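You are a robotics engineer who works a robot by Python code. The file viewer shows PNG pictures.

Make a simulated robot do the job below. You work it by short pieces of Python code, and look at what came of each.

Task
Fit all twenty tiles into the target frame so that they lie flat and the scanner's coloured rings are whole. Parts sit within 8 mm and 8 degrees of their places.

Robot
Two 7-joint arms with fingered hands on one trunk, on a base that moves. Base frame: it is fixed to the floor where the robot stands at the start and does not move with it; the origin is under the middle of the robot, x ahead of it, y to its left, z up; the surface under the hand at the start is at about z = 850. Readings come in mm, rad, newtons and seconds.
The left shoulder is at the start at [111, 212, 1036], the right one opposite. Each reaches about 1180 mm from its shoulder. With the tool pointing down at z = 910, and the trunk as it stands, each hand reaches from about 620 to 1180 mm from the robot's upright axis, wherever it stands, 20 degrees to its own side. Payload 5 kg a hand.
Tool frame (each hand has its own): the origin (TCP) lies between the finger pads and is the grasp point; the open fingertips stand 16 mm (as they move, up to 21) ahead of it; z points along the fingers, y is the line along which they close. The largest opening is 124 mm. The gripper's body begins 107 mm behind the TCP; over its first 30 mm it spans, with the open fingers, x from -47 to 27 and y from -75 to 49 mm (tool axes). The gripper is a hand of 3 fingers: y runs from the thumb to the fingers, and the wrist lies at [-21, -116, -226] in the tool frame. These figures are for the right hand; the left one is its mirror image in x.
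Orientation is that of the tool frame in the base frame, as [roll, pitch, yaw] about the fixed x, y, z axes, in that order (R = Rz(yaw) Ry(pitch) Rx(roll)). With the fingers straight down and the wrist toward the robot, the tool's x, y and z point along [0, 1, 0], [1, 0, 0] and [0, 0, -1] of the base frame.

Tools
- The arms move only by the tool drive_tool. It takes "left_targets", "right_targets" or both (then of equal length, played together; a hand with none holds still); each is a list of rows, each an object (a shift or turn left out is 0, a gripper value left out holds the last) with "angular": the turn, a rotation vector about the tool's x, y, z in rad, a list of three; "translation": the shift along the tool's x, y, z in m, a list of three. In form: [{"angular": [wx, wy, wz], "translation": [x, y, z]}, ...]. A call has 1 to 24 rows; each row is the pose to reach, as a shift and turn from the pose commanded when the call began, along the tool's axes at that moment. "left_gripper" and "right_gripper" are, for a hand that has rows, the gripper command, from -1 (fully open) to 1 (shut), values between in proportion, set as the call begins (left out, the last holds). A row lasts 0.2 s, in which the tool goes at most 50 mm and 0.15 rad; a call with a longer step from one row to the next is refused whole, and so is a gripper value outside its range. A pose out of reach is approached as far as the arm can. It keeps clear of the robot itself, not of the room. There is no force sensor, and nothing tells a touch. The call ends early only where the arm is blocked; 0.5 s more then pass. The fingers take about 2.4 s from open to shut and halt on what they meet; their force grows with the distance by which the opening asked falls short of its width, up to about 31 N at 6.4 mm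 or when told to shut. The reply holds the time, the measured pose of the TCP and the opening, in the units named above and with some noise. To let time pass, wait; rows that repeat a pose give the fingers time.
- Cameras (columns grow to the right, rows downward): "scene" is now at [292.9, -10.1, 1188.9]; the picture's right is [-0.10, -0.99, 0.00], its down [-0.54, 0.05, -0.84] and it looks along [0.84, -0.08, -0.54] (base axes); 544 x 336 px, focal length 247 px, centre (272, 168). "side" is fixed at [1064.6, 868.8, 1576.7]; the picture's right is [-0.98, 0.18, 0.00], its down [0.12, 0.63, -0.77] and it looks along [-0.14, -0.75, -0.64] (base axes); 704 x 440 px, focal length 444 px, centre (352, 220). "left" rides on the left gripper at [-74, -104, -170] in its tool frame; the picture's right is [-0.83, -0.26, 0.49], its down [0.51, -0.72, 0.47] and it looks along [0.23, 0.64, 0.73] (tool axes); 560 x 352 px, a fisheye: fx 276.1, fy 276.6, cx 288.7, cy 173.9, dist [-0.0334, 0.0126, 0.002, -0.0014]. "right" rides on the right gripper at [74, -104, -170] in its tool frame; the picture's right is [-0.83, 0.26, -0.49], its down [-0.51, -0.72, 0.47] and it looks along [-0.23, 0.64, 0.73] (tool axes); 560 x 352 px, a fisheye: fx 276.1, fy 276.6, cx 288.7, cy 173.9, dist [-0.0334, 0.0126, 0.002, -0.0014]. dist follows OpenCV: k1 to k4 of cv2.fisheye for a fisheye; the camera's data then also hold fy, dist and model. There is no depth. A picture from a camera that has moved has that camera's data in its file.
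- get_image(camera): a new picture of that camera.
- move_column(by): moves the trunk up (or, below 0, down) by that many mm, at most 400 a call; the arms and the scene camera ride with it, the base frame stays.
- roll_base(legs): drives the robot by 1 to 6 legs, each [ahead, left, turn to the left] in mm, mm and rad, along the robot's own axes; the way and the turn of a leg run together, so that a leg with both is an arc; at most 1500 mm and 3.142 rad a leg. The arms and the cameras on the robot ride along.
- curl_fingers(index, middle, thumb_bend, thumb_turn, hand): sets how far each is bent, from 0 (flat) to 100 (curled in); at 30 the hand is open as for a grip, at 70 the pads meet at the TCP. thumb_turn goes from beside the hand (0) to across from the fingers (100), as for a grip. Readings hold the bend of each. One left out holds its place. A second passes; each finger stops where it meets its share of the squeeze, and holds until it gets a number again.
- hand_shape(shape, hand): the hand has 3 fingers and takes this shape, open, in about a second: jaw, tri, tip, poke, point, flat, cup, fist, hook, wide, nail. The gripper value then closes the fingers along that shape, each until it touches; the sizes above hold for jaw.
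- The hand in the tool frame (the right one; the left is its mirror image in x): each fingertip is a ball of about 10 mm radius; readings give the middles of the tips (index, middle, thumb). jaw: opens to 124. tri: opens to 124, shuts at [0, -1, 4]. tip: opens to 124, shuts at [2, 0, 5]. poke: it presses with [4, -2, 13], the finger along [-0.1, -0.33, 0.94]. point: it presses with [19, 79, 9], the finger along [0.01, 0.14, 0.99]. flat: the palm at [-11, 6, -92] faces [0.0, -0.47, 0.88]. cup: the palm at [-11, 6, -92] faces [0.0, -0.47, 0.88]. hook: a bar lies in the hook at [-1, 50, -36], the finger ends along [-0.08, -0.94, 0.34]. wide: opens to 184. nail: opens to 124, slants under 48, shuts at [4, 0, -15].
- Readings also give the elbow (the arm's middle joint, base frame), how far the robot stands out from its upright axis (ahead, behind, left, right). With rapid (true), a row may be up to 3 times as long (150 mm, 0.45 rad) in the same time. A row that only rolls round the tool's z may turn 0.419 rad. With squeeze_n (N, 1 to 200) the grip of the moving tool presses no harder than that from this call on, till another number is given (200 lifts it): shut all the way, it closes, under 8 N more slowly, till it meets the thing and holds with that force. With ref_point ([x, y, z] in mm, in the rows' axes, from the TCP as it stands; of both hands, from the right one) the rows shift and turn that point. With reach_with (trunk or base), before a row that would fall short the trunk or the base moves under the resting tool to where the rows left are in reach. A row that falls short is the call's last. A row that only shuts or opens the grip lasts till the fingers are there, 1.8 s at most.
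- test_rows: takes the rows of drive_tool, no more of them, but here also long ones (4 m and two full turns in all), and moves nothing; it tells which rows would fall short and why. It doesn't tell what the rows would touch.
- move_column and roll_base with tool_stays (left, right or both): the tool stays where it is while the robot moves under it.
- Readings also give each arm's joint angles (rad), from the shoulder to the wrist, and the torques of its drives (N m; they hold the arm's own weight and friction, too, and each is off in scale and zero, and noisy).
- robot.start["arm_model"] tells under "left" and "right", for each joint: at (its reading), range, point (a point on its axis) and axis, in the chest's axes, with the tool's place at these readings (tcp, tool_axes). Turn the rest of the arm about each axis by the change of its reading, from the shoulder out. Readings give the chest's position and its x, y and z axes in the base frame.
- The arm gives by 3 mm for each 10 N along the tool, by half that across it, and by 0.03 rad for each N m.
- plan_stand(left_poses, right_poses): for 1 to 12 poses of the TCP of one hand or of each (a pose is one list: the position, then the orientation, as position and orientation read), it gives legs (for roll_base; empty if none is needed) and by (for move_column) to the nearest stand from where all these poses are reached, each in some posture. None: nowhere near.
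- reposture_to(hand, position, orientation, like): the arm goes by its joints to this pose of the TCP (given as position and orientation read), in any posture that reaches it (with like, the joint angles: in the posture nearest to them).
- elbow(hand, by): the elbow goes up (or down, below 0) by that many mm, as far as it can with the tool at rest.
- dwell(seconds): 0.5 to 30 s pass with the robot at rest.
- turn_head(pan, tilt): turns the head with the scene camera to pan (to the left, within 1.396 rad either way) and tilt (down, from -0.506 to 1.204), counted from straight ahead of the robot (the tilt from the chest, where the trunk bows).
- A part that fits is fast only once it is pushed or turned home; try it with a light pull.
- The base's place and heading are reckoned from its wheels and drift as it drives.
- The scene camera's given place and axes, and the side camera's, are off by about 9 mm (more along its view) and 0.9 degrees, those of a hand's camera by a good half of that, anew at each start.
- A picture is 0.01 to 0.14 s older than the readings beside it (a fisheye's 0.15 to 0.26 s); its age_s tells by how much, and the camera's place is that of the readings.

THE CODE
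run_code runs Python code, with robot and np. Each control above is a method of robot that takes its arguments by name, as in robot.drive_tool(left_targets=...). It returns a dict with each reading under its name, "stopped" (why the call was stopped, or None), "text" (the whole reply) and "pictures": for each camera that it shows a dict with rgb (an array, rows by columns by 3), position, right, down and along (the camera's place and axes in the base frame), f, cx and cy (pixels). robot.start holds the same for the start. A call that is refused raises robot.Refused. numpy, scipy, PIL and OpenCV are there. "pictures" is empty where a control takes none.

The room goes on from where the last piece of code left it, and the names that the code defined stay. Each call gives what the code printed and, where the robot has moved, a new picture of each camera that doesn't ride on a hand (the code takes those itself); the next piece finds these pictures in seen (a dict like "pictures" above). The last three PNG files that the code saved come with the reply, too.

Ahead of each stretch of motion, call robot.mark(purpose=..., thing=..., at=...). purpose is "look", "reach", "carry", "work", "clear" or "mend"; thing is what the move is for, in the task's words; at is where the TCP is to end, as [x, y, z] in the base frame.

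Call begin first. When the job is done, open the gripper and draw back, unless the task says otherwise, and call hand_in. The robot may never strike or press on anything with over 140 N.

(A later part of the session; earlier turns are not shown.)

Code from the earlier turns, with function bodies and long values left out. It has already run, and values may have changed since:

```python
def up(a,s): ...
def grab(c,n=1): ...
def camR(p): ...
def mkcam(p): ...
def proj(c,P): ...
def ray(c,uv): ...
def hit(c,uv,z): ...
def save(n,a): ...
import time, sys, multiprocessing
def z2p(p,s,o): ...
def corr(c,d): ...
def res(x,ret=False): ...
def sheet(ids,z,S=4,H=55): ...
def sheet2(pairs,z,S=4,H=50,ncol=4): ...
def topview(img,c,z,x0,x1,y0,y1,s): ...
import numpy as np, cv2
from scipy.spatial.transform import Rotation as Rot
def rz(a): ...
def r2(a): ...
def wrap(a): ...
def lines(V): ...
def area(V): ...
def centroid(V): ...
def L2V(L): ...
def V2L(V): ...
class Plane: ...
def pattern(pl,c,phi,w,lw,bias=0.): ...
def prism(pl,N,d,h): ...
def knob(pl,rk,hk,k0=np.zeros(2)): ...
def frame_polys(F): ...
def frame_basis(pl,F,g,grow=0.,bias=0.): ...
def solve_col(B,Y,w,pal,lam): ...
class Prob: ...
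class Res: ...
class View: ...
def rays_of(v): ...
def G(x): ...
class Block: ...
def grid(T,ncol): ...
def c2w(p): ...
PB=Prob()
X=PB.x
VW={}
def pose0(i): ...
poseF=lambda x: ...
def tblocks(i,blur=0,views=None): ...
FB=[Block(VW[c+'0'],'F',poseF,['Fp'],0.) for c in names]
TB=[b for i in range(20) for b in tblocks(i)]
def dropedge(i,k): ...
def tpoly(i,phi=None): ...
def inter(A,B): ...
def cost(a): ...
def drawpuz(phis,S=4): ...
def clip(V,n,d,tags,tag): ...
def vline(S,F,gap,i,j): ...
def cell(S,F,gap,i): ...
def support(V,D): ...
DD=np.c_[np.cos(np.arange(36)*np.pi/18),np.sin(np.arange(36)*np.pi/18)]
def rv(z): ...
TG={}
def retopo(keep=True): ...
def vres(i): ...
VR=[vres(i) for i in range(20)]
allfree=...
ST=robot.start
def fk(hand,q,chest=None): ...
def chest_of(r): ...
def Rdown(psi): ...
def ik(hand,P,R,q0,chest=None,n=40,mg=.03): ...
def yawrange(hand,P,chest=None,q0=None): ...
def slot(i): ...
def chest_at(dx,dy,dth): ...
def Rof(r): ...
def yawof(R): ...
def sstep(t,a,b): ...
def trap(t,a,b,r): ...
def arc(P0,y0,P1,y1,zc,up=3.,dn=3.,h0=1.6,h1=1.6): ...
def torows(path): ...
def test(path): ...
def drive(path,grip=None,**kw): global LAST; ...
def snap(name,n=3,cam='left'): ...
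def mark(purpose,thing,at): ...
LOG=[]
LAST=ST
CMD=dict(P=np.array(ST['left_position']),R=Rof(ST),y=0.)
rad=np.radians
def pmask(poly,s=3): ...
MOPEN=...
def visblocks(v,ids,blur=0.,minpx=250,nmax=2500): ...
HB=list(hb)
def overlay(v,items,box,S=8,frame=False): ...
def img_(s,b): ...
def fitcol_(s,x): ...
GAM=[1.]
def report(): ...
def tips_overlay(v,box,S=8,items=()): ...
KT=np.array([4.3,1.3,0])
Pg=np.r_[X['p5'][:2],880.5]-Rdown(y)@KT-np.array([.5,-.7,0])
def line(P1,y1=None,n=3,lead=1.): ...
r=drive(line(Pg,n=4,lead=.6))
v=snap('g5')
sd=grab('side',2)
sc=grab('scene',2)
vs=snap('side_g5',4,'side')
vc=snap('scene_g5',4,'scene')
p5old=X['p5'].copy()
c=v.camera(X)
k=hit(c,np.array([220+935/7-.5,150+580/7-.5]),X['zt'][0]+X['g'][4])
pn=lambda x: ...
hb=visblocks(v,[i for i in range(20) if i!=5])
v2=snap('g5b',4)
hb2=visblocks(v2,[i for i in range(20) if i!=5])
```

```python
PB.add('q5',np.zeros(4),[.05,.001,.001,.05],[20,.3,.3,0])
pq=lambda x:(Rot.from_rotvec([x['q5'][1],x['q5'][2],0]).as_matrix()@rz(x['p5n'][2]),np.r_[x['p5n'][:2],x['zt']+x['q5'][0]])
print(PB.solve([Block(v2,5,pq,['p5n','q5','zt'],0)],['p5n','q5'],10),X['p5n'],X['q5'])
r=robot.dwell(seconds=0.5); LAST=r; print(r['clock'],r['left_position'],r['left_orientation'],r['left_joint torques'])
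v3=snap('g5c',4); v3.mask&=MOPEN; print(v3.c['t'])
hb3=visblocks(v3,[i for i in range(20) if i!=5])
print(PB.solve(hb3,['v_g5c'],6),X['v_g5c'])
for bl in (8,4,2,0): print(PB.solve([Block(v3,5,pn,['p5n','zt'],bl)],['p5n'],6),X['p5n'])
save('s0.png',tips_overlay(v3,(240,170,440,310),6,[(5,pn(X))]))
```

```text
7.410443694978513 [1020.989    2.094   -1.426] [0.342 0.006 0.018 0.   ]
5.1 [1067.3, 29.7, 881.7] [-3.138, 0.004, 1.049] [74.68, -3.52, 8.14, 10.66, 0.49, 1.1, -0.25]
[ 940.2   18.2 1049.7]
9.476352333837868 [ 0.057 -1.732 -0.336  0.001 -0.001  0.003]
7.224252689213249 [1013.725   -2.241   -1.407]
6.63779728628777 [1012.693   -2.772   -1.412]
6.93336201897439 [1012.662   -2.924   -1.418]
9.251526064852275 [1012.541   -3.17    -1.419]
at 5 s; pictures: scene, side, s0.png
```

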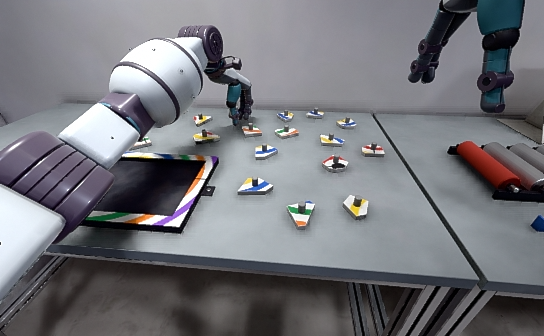

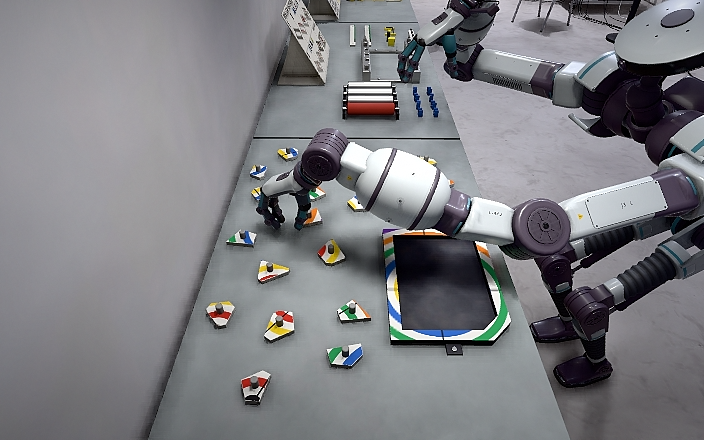

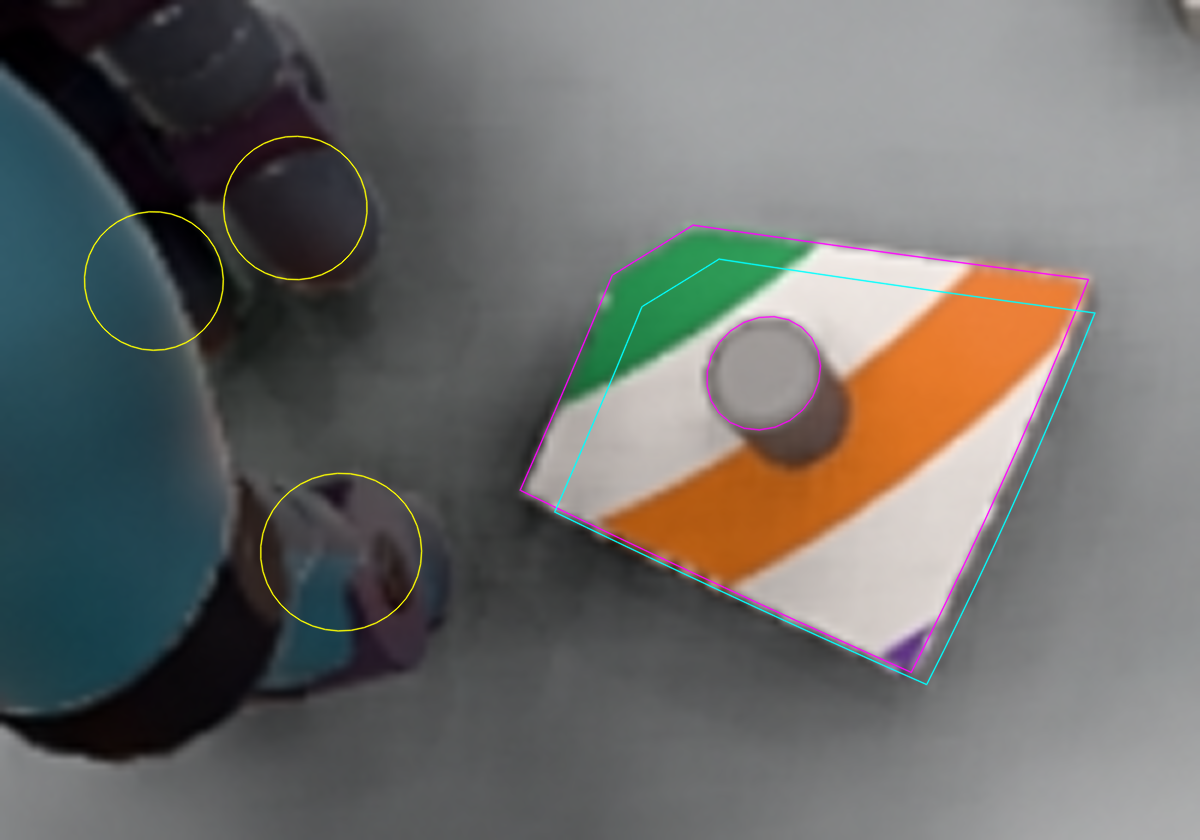

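```python
CUR={i:f'p{i}' for i in range(20)}; CUR[5]='p5n'; ZK={i:'zt' for i in range(20)}
def poseN(n,zk): return lambda x:(rz(x[n][2]),np.r_[x[n][:2],x[zk]])
def curpose(i): return poseN(CUR[i],ZK[i])
def visblocks(v,ids,blur=0.,minpx=250,nmax=2500,maskfun=None):
    out=[]
    for i in ids:
        b=Block(v,i,curpose(i),[CUR[i],ZK[i]],blur,nmax=nmax,maskfun=maskfun)
        if b.select(X) and b.n>minpx and (b.basis(X)[1][0]<0).sum()>minpx*.4: out.append(b)
    return out
PB.prior['v_h5']=(np.zeros(6),np.array([2,2,2,.005,.005,.005]))
HB+=visblocks(v3,range(20)); extrafree=['v_h5','v_left0','v_g5c','p5n']
PB.solve(TB+FB+HB,allfree+extrafree,5,verbose=True,damp=.3,extra=VR)
report(); print([(n,X[n]) for n in extrafree],PB.sd('zt'),PB.sd('m_left'))
print([(b.kind,b.v.name,round(float(b.rms),1)) for b in HB])
save('s0.png',tips_overlay(v3,(240,170,440,310),6,[(5,pn(X))]))
```

```text
0 7.35 1.066
1 7.36 0.348
2 7.36 0.348
3 7.36 0.359
4 7.37 0.319
Fp [781.82  291.754  -0.188 865.381] F [-116.971   76.656 -172.518  101.539   35.757   22.406   16.065   17.5  ] 
g [16.751  1.51  13.111  6.946 18.796] zt [859.044] gap [1.193 2.724]
scene [-5.23   8.185  8.724 -0.003 -0.011 -0.005] [ 0.698  0.193 -0.155]
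side [-4.173  1.757 -1.118  0.001  0.006 -0.001] [ 0.615  0.177 -0.119]
left [-5.465 -1.655 -3.967  0.002  0.002 -0.001] [ 0.563  0.064 -0.023]
right [ 0.965  4.608 -2.623  0.003  0.    -0.001] [ 1.052  0.091 -0.017]
[('v_h5', array([-0.716,  1.144, -0.302, -0.004,  0.003, -0.005])), ('v_left0', array([ 0.277,  0.474,  0.392,  0.001, -0.   , -0.   ])), ('v_g5c', array([-0.347, -0.549, -0.414, -0.   ,  0.   ,  0.   ])), ('p5n', array([1013.929,   -1.894,   -1.42 ]))] [2.192] [1.63  1.607 2.006 0.001 0.001 0.002]
[(1, 'h5', 8.4), (3, 'h5', 8.5), (5, 'h5', 5.5), (6, 'h5', 8.2), (7, 'h5', 8.3), (8, 'h5', 9.5), (12, 'h5', 8.1), (13, 'h5', 9.3), (14, 'h5', 9.2), (3, 'g5c', 9.1), (5, 'g5c', 9.3), (6, 'g5c', 9.2), (7, 'g5c', 9.2), (8, 'g5c', 10.8), (12, 'g5c', 9.2), (13, 'g5c', 9.2), (14, 'g5c', 8.6)]
at 5 s; pictures: s0.png
```

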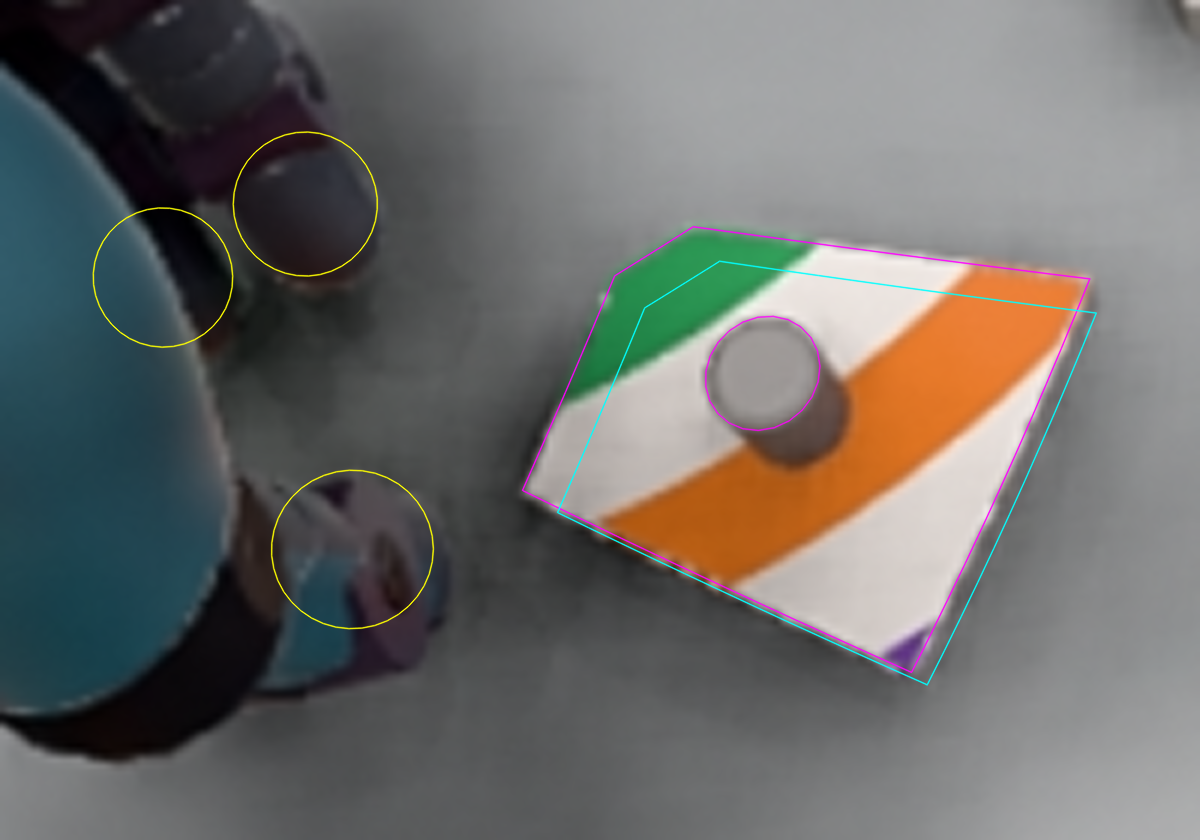

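```python
def resid(b,size=500):
    nm=b.nmax; b.nmax=10**7; b.select(X); b.fitcol(X); b.nmax=nm; lo,hi=b.box
    a=b.v.img(b.blur).copy(); m=a*0; m[b.iy,b.ix]=b.B@b.C; d=a*0+128; d[b.iy,b.ix]=128+2.5*(b.Y-b.B@b.C)
    n=max(hi-lo); out=[]
    for q in (255*(a/255)**(1/GAM[0]),255*(np.maximum(m,0)/255)**(1/GAM[0]),d):
        t=np.zeros((n,n,3),np.float32); t[:hi[1]-lo[1],:hi[0]-lo[0]]=q[lo[1]:hi[1],lo[0]:hi[0]]; out.append(cv2.resize(t,(size,size),interpolation=cv2.INTER_NEAREST))
    return np.hstack(out)
save('s0.png',np.vstack([resid(b,600) for b in HB if b.v.name=='g5c' and b.kind in(5,12)]))
```

```text
at 5 s; pictures: s0.png
```

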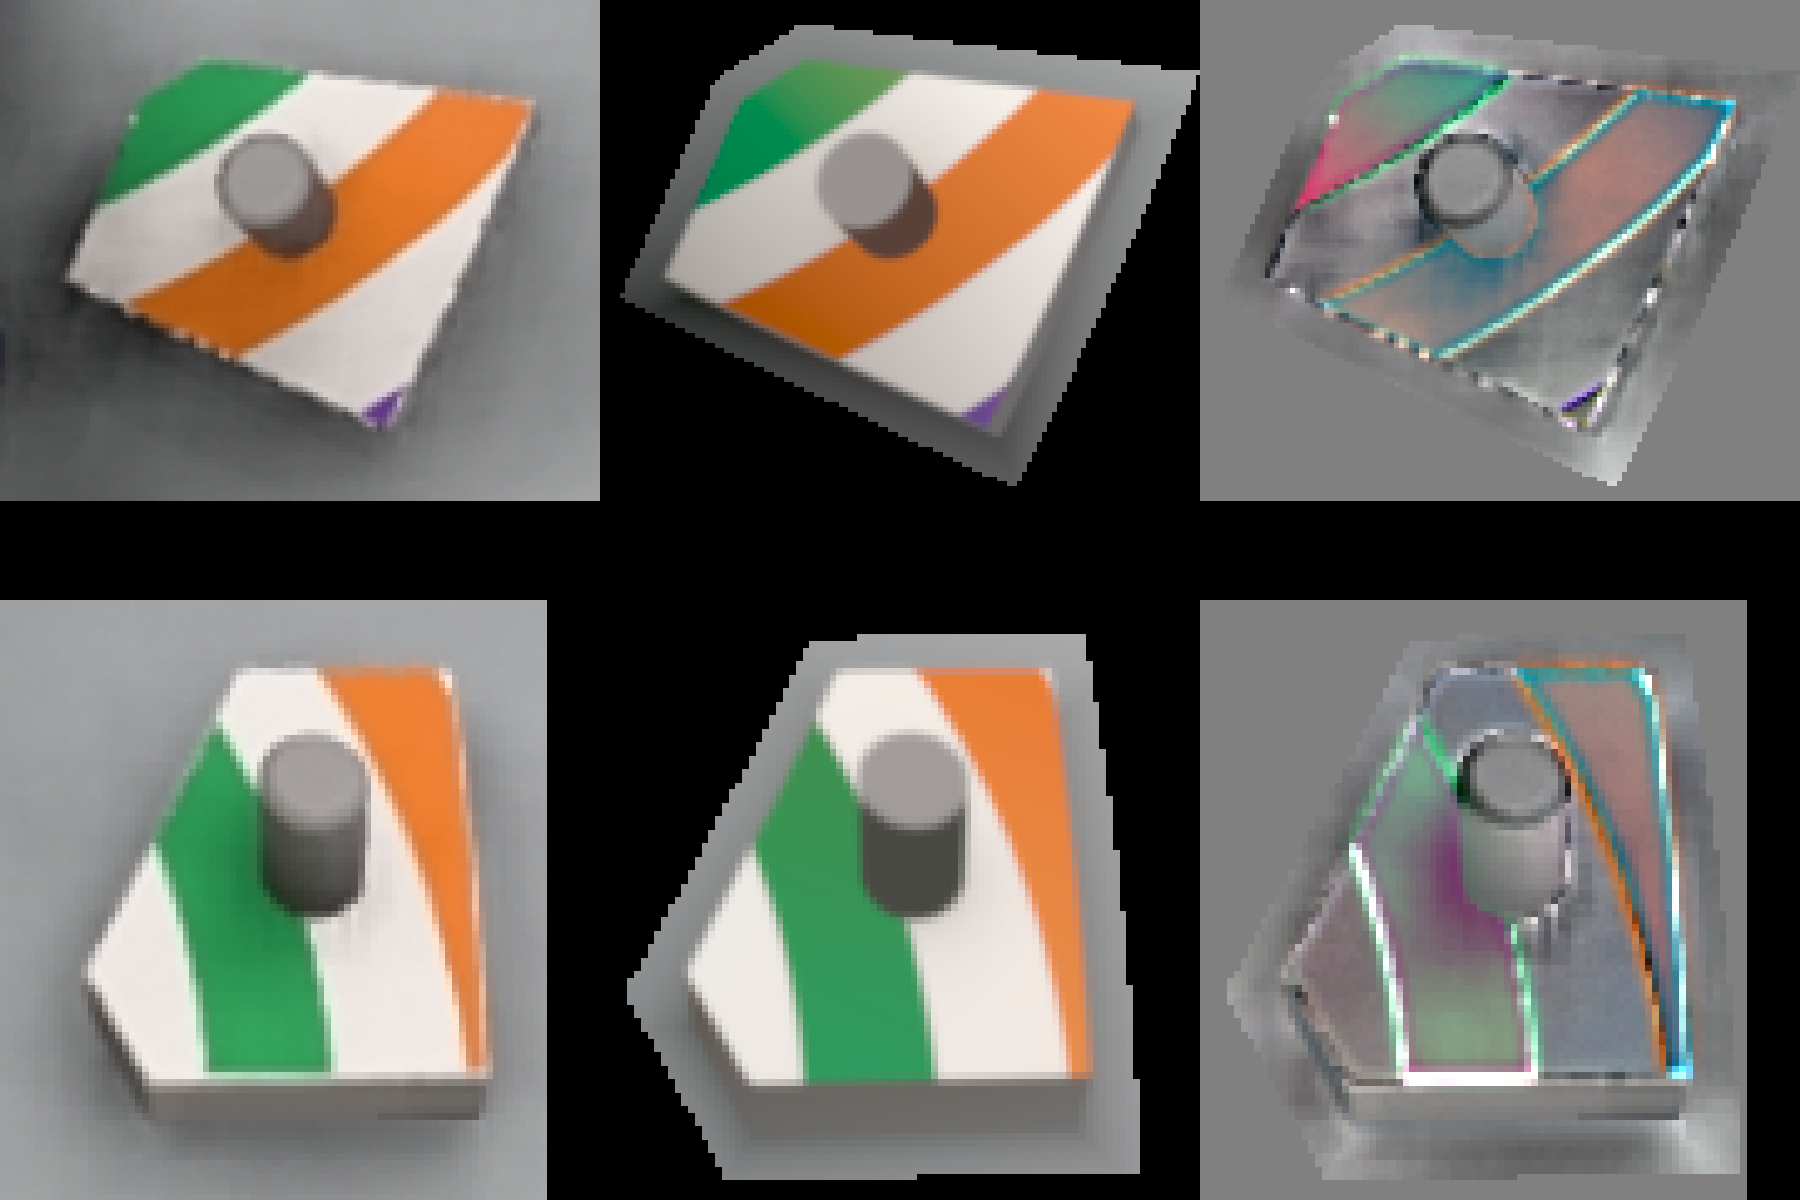

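```python
X['g'][2]=10.4; PB.prior['g']=(X['g'].copy(),np.array([1,.5,0,1,3]))
def hold(n=1): return [(CMD['P'].copy(),CMD['y'])]*n
y=CMD['y']; Pg=np.r_[X['p5n'][:2],881.5]-Rdown(y)@KT-np.array([.6,-.8,0])
P0=CMD['P'].copy(); path=[]
for h,z in [(0,892),(.05,907),(.4,912),(.85,911),(1,903),(1,893),(1,886),(1,882.5),(1,881.5),(1,881.5)]:
    path.append((np.r_[(P0+(Pg-P0)*h)[:2],z],y))
mark('mend','knob of tile 5, which slid aside',Pg)
r=drive(path)
v=snap('g5d'); v.mask&=MOPEN
save('s0.png',tips_overlay(v,(220,150,370,300),6,[(5,curpose(5)(X))]))
```

```text
t=7.1 rows=10 at [1010.1   -4.2  881.5] yaw -30.0 err [ 1.1  0.7 -0.1] [-0.     0.003 -0.002] open 28.2
at 7 s; pictures: scene, side, s0.png
```

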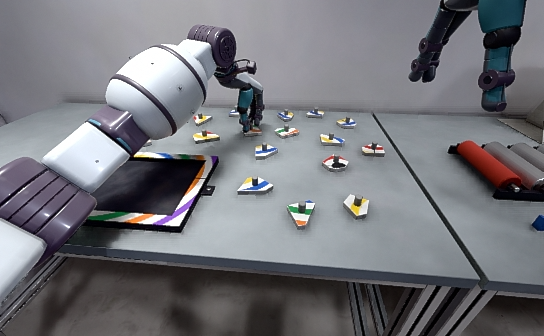

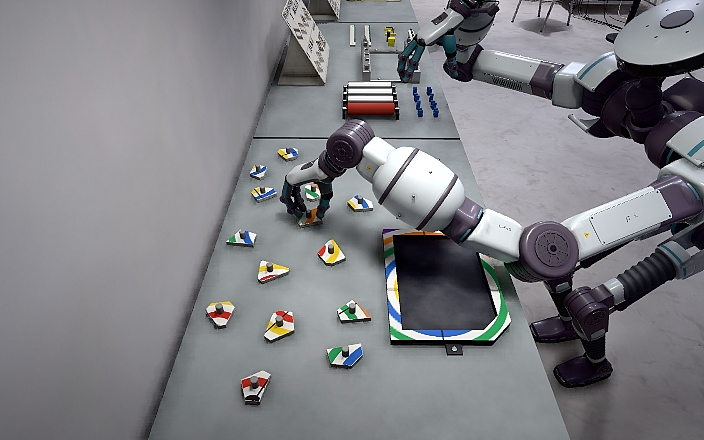

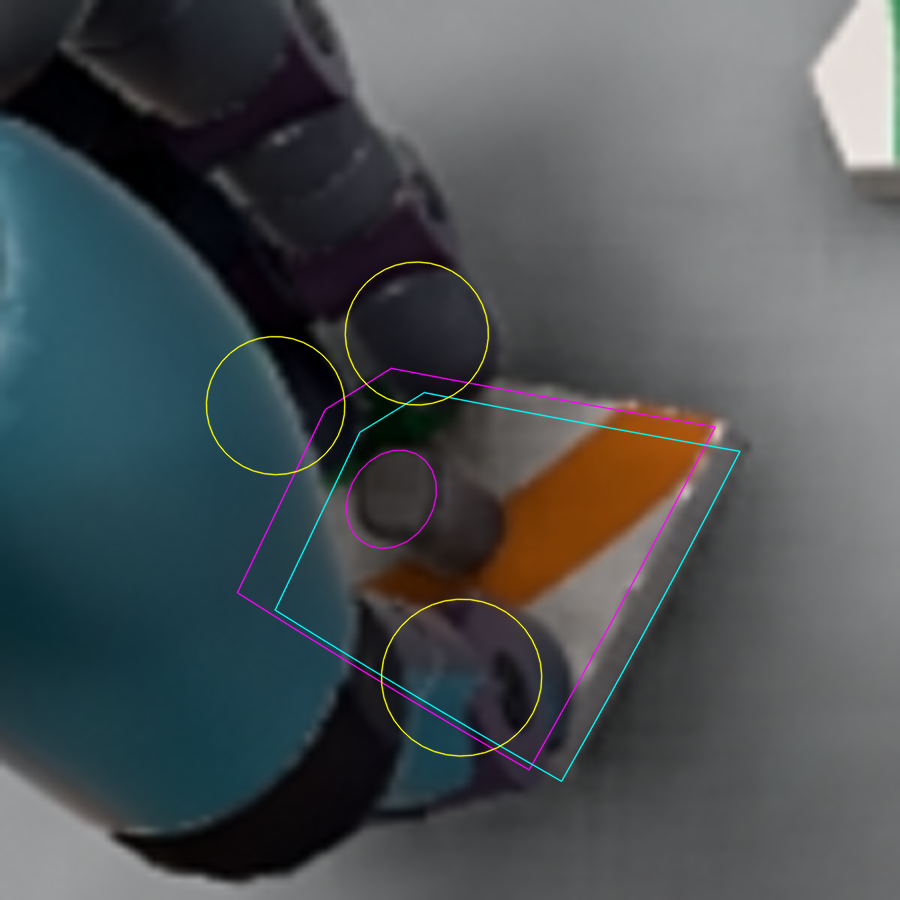

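```python
mark('reach','grip the knob of tile 5',CMD['P'])
r=drive(hold(2),grip=1,squeeze_n=10)
print(r['left_fingertips'],r['left_bend'],r['left_elbow'],r['left_joint angles'])
v=snap('c5')
save('s0.png',tips_overlay(v,(220,150,370,300),6,[(5,curpose(5)(X))]))
save('s1.png',up(255*(v.raw/255)**.7,3))
```

```text
t=9.0 rows=2 at [1010.1   -4.2  881.5] yaw -30.0 err [ 1.1  0.8 -0.5] [-0.     0.003 -0.002] open 3.1
[[-7.8, 10.6, 4.9], [15.8, 9.7, 5.7], [-0.8, -12.5, 2.6]] [69.0, 70.0, 69.0, 100.0] [575.3, 298.9, 946.0] [2.014, 0.239, -0.89, 1.084, 0.962, -1.342, 0.122]
at 9 s; pictures: scene, side, s0.png, s1.png
```

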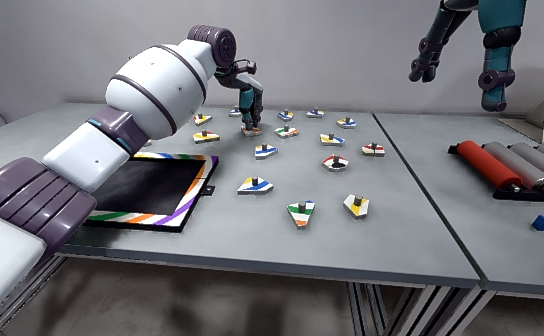

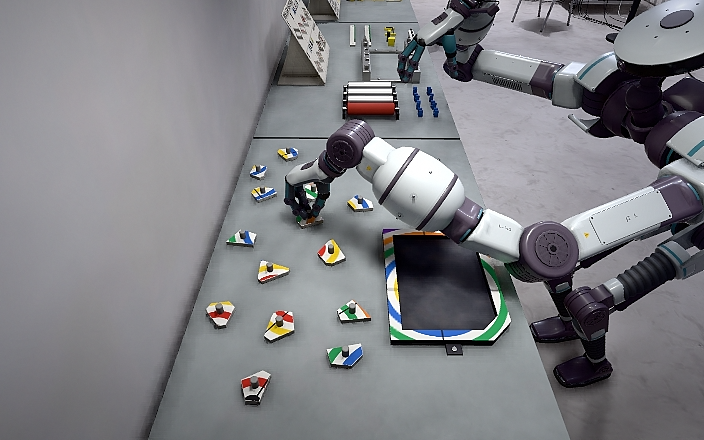

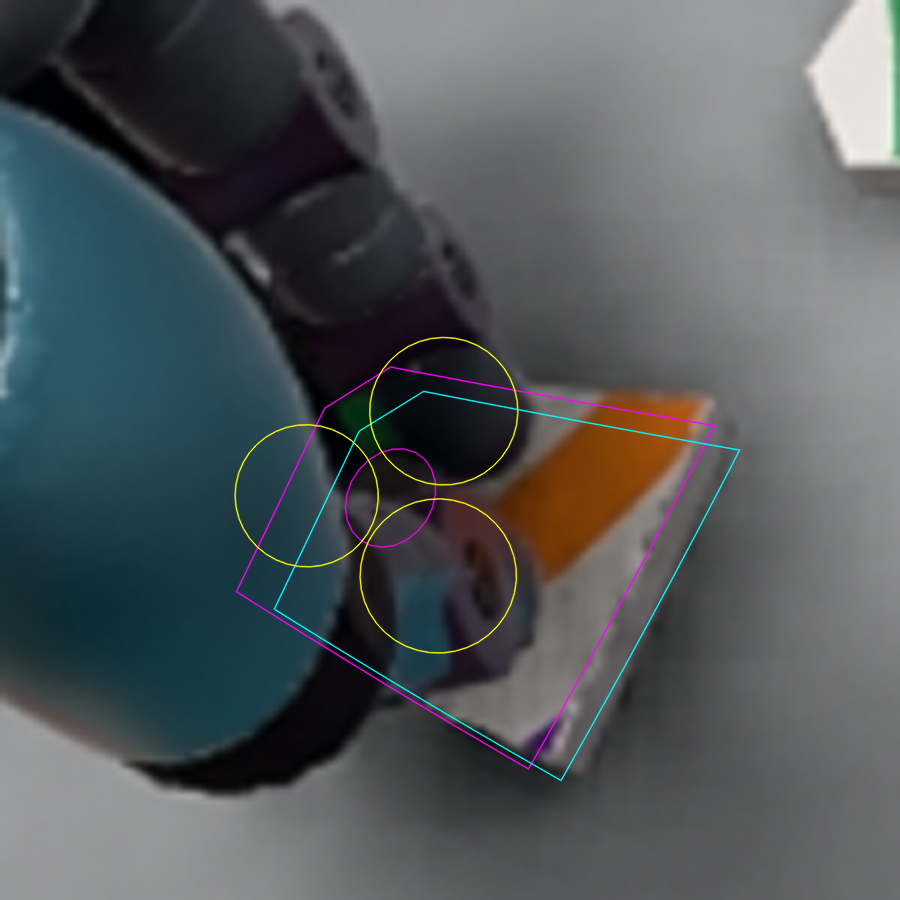

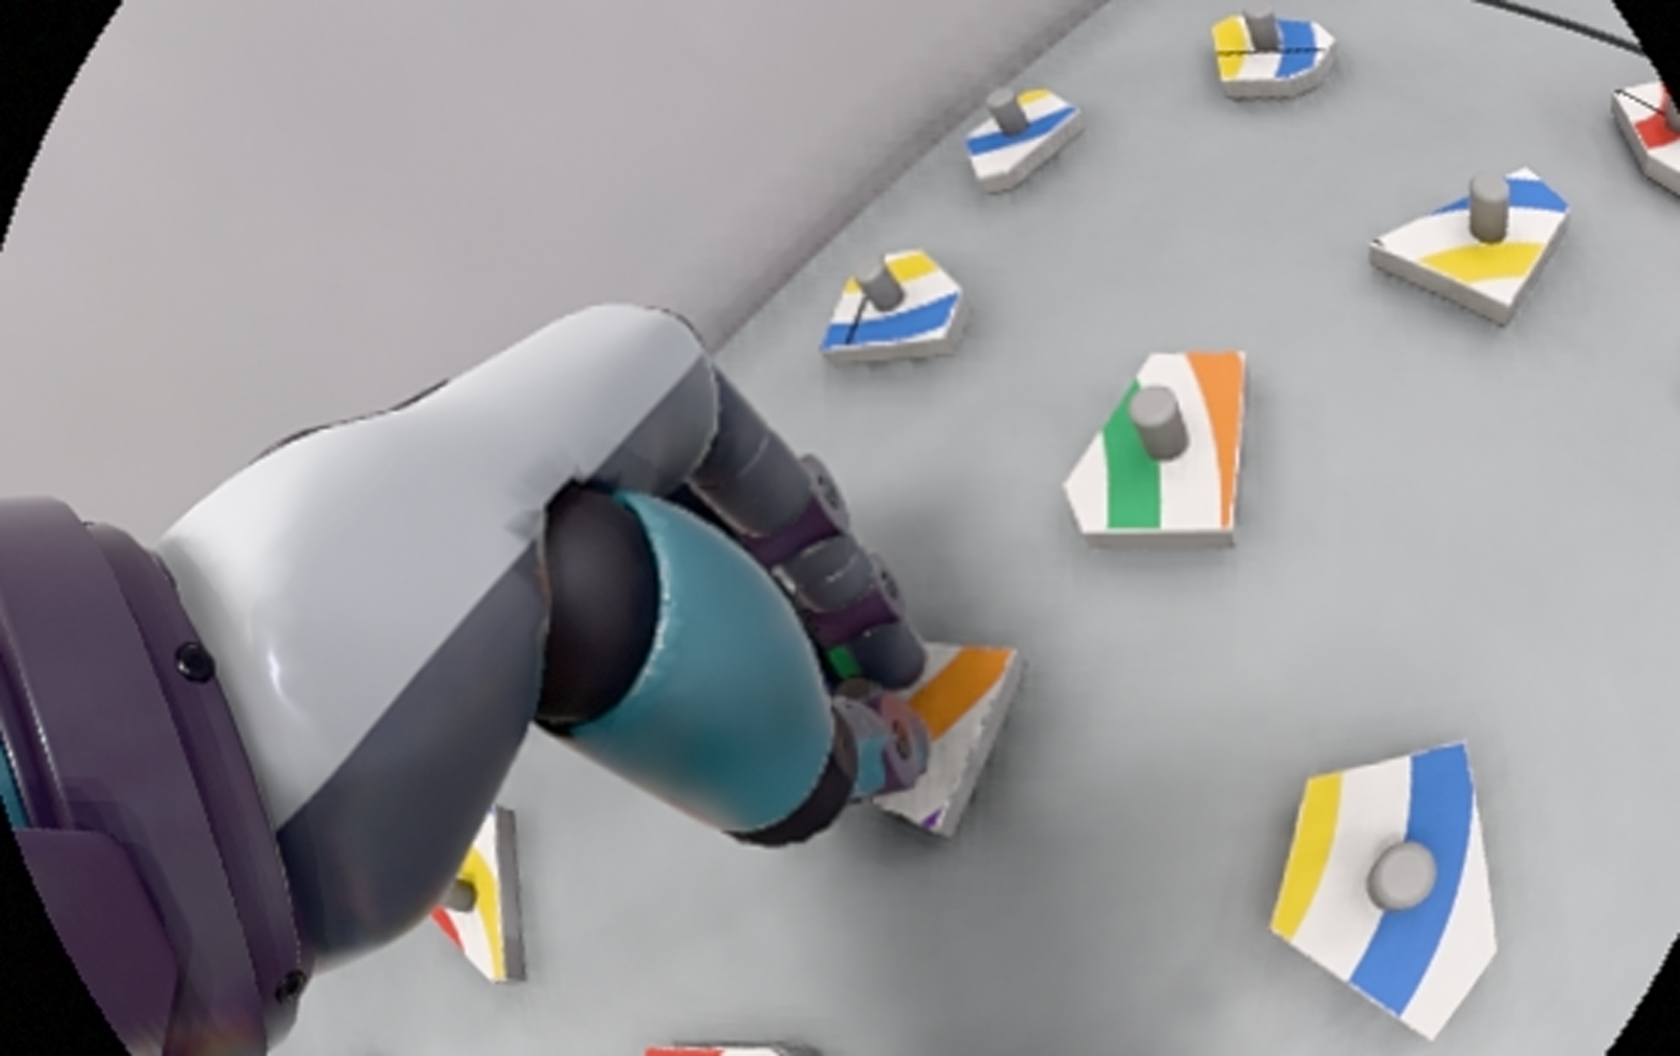

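```python
def z6(pts): return [((220+a/6)*3,(150+b/6)*3) for a,b in pts]
MCL=pmask([(0,490),(90,510),(160,530),(280,435),(440,370),(590,295),(670,300),(725,355),(790,440)]+z6([(330,0),(385,110),(395,185),(450,200),(500,290),(505,345),(540,400),(540,460),(512,495),(545,545),(552,615),(535,680),(480,700),(395,720),(340,775),(240,810),(130,778)])+[(535,745),(450,905),(380,958),(320,980),(280,1056),(0,1056)])
v.mask&=MCL
def toolpose(v):
    # tool pose that belongs to the picture's (noise-free) camera pose
    R=v.c['R']@MR.T; return R,v.c['t']-R@MT
vs_=[VW[n] for n in ['left0','h5','g5c','g5d','c5']]; VW['left0'].read=ST
MR=Rot.from_matrix([Rof(w.read).T@w.c['R'] for w in vs_]).mean().as_matrix(); MT=np.mean([Rof(w.read).T@(w.c['t']-w.read['left_position']) for w in vs_],0); print(MT,MR)
for w in (VW['g5d'],v):
    hb=visblocks(w,[i for i in range(20) if i!=5]); print(PB.solve(hb,['v_'+w.name],6),X['v_'+w.name],[b.kind for b in hb])
PB.add('p5c',X['p5n'],[.05,.05,.001],[3,3,.2])
for bl in (2,1,0):
    b=Block(v,5,poseN('p5c','zt'),['p5c','zt'],bl); print(PB.solve([b],['p5c'],6),X['p5c'],PB.sd('p5c'))
print(X['p5n'])
R,t=toolpose(v); print('knob in tool',R.T@(np.r_[X['p5c'][:2],X['zt']]-t))
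save('s0.png',resid(b,500))
def swivel(r):
    S=fk('left',r['left_joint angles'],chest_of(r))[3]; a=S[5]-S[1]; a/=np.linalg.norm(a); e=S[3]-S[1]; e-=a*(a@e); dn=np.array([0,0,-1.]); dn-=a*(a@dn); dn/=np.linalg.norm(dn)
    return np.degrees(np.arctan2(e@np.cross(a,dn),e@dn))
print([round(swivel(r)) for r in [ST]+LOG])
```

```text
[ -74.851 -104.498 -169.1  ] [[-0.83   0.507  0.232]
 [-0.262 -0.722  0.64 ]
 [ 0.493  0.47   0.732]]
8.909602877120689 [-1.114  1.313  0.059  0.001  0.    -0.002] [3, 6, 7, 8, 12, 13, 14]
9.306116857588028 [-0.743  1.46   0.24   0.001  0.    -0.002] [3, 6, 7, 8, 12, 13, 14]
4.299356366475946 [1012.989   -1.221   -1.324] [0.551 0.607 0.025]
4.455772157498208 [1013.504   -0.774   -1.317] [0.203 0.267 0.011]
4.534624894668206 [1013.759   -0.794   -1.322] [0.089 0.134 0.005]
[1013.929   -1.894   -1.42 ]
knob in tool [ 5.014  1.189 22.384]
[39, 50, 50, 53, 53]
at 9 s; pictures: s0.png
```

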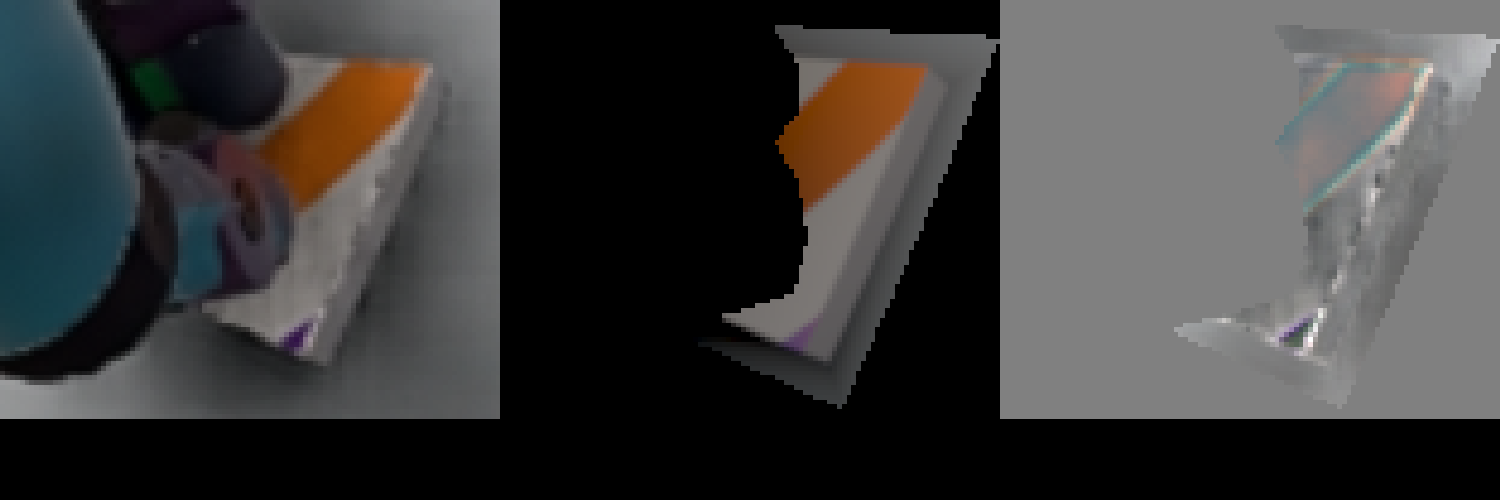

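```python
from scipy.optimize import linprog
ADJ=[]
def mkadj():
    ADJ.clear(); S=X['S'].reshape(20,2)
    for i in range(20):
        for j in TG[i]:
            if j>i: ADJ.append((i,j,vline(S,X['F'],X['gap'],i,j)[0]))
mkadj()
PLACED={}
def fpose(i):
    p=X[CUR[i]]; return r2(-X['Fp'][2])@(p[:2]-X['Fp'][:2]),wrap(p[2]-X['Fp'][2])
def fpoly(i,off=None,th=0.):
    V=L2V(X[f'L{i}'])
    if off is None and i in PLACED: k,th=fpose(i)
    else: k=-X[f'c{i}']+(0 if off is None else off)
    return V@r2(th).T+k
def gap0(i,j,n):
    A=fpoly(i)
    if j>=100: return lines(frame_polys(X['F']))[1][j-100]-(A@n).max()
    return (fpoly(j)@n).min()-(A@n).max()
def planlp(order,gmin=.5,cmax=3.2,dmax=4.2,verbose=False):
    # variables: final offset (2), insertion offset (2), clearance, |final|, |slide| for each tile left; overall min clearance
    n=len(order); ix={i:7*k for k,i in enumerate(order)}; N=7*n+1; A=[];b=[]
    def row(d,rhs):
        r=np.zeros(N)
        for k,vv in d: r[k]+=vv
        A.append(r); b.append(rhs)
    for i,j,nn in ADJ:
        if i not in ix and j not in ix: continue
        g=gap0(i,j,nn); t=lambda q,o,sg:[(ix[q]+o,sg*nn[0]),(ix[q]+o+1,sg*nn[1])] if q in ix else []
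        row(t(i,0,1)+t(j,0,-1),g-gmin)
        late=i if (j not in ix or (i in ix and ix[i]>ix[j])) else j
        row(t(i,2 if late==i else 0,1)+t(j,2 if late==j else 0,-1)+[(ix[late]+4,1)],g)
    c=np.zeros(N); c[-1]=-10; bd=[]
    for i in order:
        k=ix[i]; row([(N-1,1),(k+4,-1)],0); c[k+4]=-1; c[k+5]=.08; c[k+6]=.03
        for d in DD[::3]: row([(k,d[0]),(k+1,d[1]),(k+5,-1)],0); row([(k+2,d[0]),(k+3,d[1]),(k,-d[0]),(k+1,-d[1]),(k+6,-1)],0)
        bd+=[(None,None)]*4+[(None,cmax),(0,dmax),(0,9)]
    s=linprog(c,A_ub=np.array(A),b_ub=b,bounds=bd+[(None,cmax)])
    if not s.success: return None
    out={i:s.x[ix[i]:ix[i]+5] for i in order}
    if verbose:
        for i in order: print(i,out[i].round(1))
    return out,s.x[-1],s.fun
ORDER=[5,9,18,12,10,17,14,6,13,2,3,4,11,7,8,1,19,16,0,15]
o,cm,f=planlp(ORDER,verbose=True); print(cm,f)
rs=np.random.RandomState(1); best=(f,ORDER,cm); t0=time.time()
while time.time()-t0<40:
    od=list(best[1]); a=rs.randint(1,20); i=od.pop(a); od.insert(rs.randint(1,20),i)
    if set(od[:4])!={5,9,18,10} and set(od[:5])!={5,9,18,10,12}: continue
    _,cm,f=planlp(od)
    if f<best[0]-1e-6: best=(f,od,cm)
print(best); planlp(best[1],verbose=True)
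def elbowat(P,y,sw,ch=None):
    S=fk('left',ST['left_joint angles'],ch)[3][1]; W=P+Rdown(y)@[21,-116,-226]; d=np.linalg.norm(W-S); a=(W-S)/d; l1,l2=479.,432.
    x=(d*d+l1*l1-l2*l2)/(2*d); h=np.sqrt(max(l1*l1-x*x,0)); dn=np.array([0,0,-1.]); dn-=a*(a@dn); dn/=np.linalg.norm(dn)
    return S+a*x+h*(dn*np.cos(sw)+np.cross(a,dn)*np.sin(sw))
print(elbowat(CMD['P'],CMD['y'],rad(53)))
for s_ in np.linspace(0,1,5): print(elbowat(CMD['P']*(1-s_)+np.r_[slot(5),885]*s_,rad(-30+65*s_),rad(53)))
```

```text
5 [-2.1 -1.9  0.6  0.6  3.2]
9 [-2.2 -2.4  0.5  0.3  3.2]
18 [-3.1 -0.7 -0.6  0.5  3.2]
12 [ 2.2 -1.6 -0.5  0.5  3.2]
10 [-2.6 -2.2  0.   0.5  3.2]
17 [-1.1  1.1  0.1 -0.5  3.2]
14 [-0.8  1.6  0.5 -3.3  3.2]
6 [-2.2 -0.6  0.5 -0.6  3.2]
13 [-0.1  0.5 -0.5 -0.5  3.2]
2 [-1.3  2.2 -0.6 -3.1  3.2]
3 [ 2.2  2.2 -0.5 -2.   3.2]
4 [ 1.5 -1.7 -0.5  1.7  3.2]
11 [ 2.2 -0.4 -0.5  0.2  3.2]
7 [-2.5 -0.9  1.3  2.2  3.2]
8 [ 0.6 -2.3 -0.4 -0.9  3.2]
1 [-1.4  1.4  2.9 -4.1  3.2]
19 [-1.9 -1.6  3.1  1.8  3.2]
16 [1.3 1.3 0.5 0.9 3.2]
0 [-1.2  1.2 -0.2 -0.4  3.2]
15 [-0.  -0.   0.1 -0.4  3.2]
3.2 -90.50676457706383
(-91.25892931033928, [5, 9, 18, 10, 12, 17, 14, 6, 13, 2, 3, 4, 7, 8, 1, 19, 0, 15, 16, 11], np.float64(3.2))
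5 [-0.8 -0.9  0.6  0.6  3.2]
9 [-0.6 -1.6  0.5  1.2  3.2]
18 [-1.6 -0.5  1.   0.5  3.2]
10 [-2.5 -0.7  1.3  0.5  3.2]
12 [-0.  -0.2 -0.5  0.5  3.2]
17 [ 0.2  0.7  0.1 -0.5  3.2]
14 [-0.8  2.4  0.5 -2.5  3.2]
6 [-2.2 -0.6  0.5  0.3  3.2]
13 [ 0.1  0.5 -0.5 -0.5  3.2]
2 [ 0.   2.   0.3 -4.3  3.2]
3 [ 2.   2.  -0.5 -6.3  3.2]
4 [ 1.9 -1.8 -0.5  2.2  3.2]
7 [-1.2 -1.2  2.7  2.4  3.2]
8 [-1.4 -1.9  1.1  2.7  3.2]
1 [-0.  -0.   1.2 -1.8  3.2]
19 [-1.8 -0.5  2.6  1.3  3.2]
0 [-0.5  0.3  2.7 -1.5  3.2]
15 [-2.5 -0.7  3.1  1.   3.2]
16 [ 0.1  2.7  1.9 -0.6  3.2]
11 [-0.  -0.  -0.5 -0.   3.2]
[576.427 286.9   958.024]
[576.427 286.9   958.024]
[547.027 359.447 908.408]
[519.394 403.405 879.055]
[496.35  432.677 860.471]
[477.7   454.053 849.158]
at 9 s; pictures: none, as the robot has not moved
```

```python
ORDER=list(best[1])
RD0=Rdown(0.)
def truetool(v,x):
    c=v.camera(x); m=x['m_left']; Rm=MR@Rot.from_rotvec(m[3:]).as_matrix(); R=c['R']@Rm.T
    return R,c['t']-R@(MT+MR@m[:3])
def hrel(h): return RD0.T@Rot.from_rotvec([h[4],h[5],0]).as_matrix()@rz(h[3]),h[:3]
def heldpose(v,n):
    def f(x):
        R,t=truetool(v,x); Rh,th=hrel(x[n]); return R@Rh,t+R@th
    return f
def inhand_from(v,Rw,tw):
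    R,t=truetool(v,X); M=RD0@R.T@Rw; yaw=np.arctan2(M[1,0],M[0,0]); tl=Rot.from_matrix(M@rz(-yaw)).as_rotvec()
    return np.r_[R.T@(tw-t),yaw,tl[:2]]
h=inhand_from(v,*poseN('p5c','zt')(X)); print(h)
def target(i,h,off,ztop,th=0.):
    y=X['Fp'][2]+th-h[3]; k=X['Fp'][:2]+r2(X['Fp'][2])@(-X[f'c{i}']+off)
    return np.r_[k,ztop]-Rdown(y)@h[:3],y
def near(y,ref): return ref+wrap(y-ref)
Ph,yh=target(5,h,np.array([2,2.]),X['Fp'][3]+10.4+8); yh=near(yh,CMD['y']); print(Ph,np.degrees(yh))
path=arc(CMD['P'],CMD['y'],Ph,yh,945); path+=[path[-1]]
print(len(path),test(path))
mark('carry','tile 5 to the near right corner of the frame',Ph)
r=drive(path); print(r['left_elbow'],swivel(r),r['left_fingertips'])
v=snap('o5'); v.mask&=MCL
PB.add('h5',h,[.05,.05,.05,.001,.001,.001],[.5,.5,.5,.03,.02,.02])
save('s0.png',overlay(v,[(5,heldpose(v,'h5')(X))],(0,0,560,352),3,frame=True))
```

```text
[ 3.845  1.721 21.882 -0.799  0.003 -0.002]
[669.082 166.966 905.663] 35.04125973783229
15 every row is in reach
left fingertips at the last pose, as now bent (base frame): [[682.0, 167.0, 901.0], [667.0, 186.0, 901.0], [659.0, 160.0, 903.0]]
t=12.5 rows=15 at [669.1 167.  905.7] yaw 35.0 err [ 0.9  2.6 -1.3] [-0.003 -0.001 -0.003] open 0.7
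[449.4, 547.5, 1091.8] 90.24245735999132 [[-9.4, 10.8, 5.2], [15.8, 9.7, 4.6], [-1.2, -11.3, 4.4]]
at 12 s; pictures: scene, side, s0.png
```

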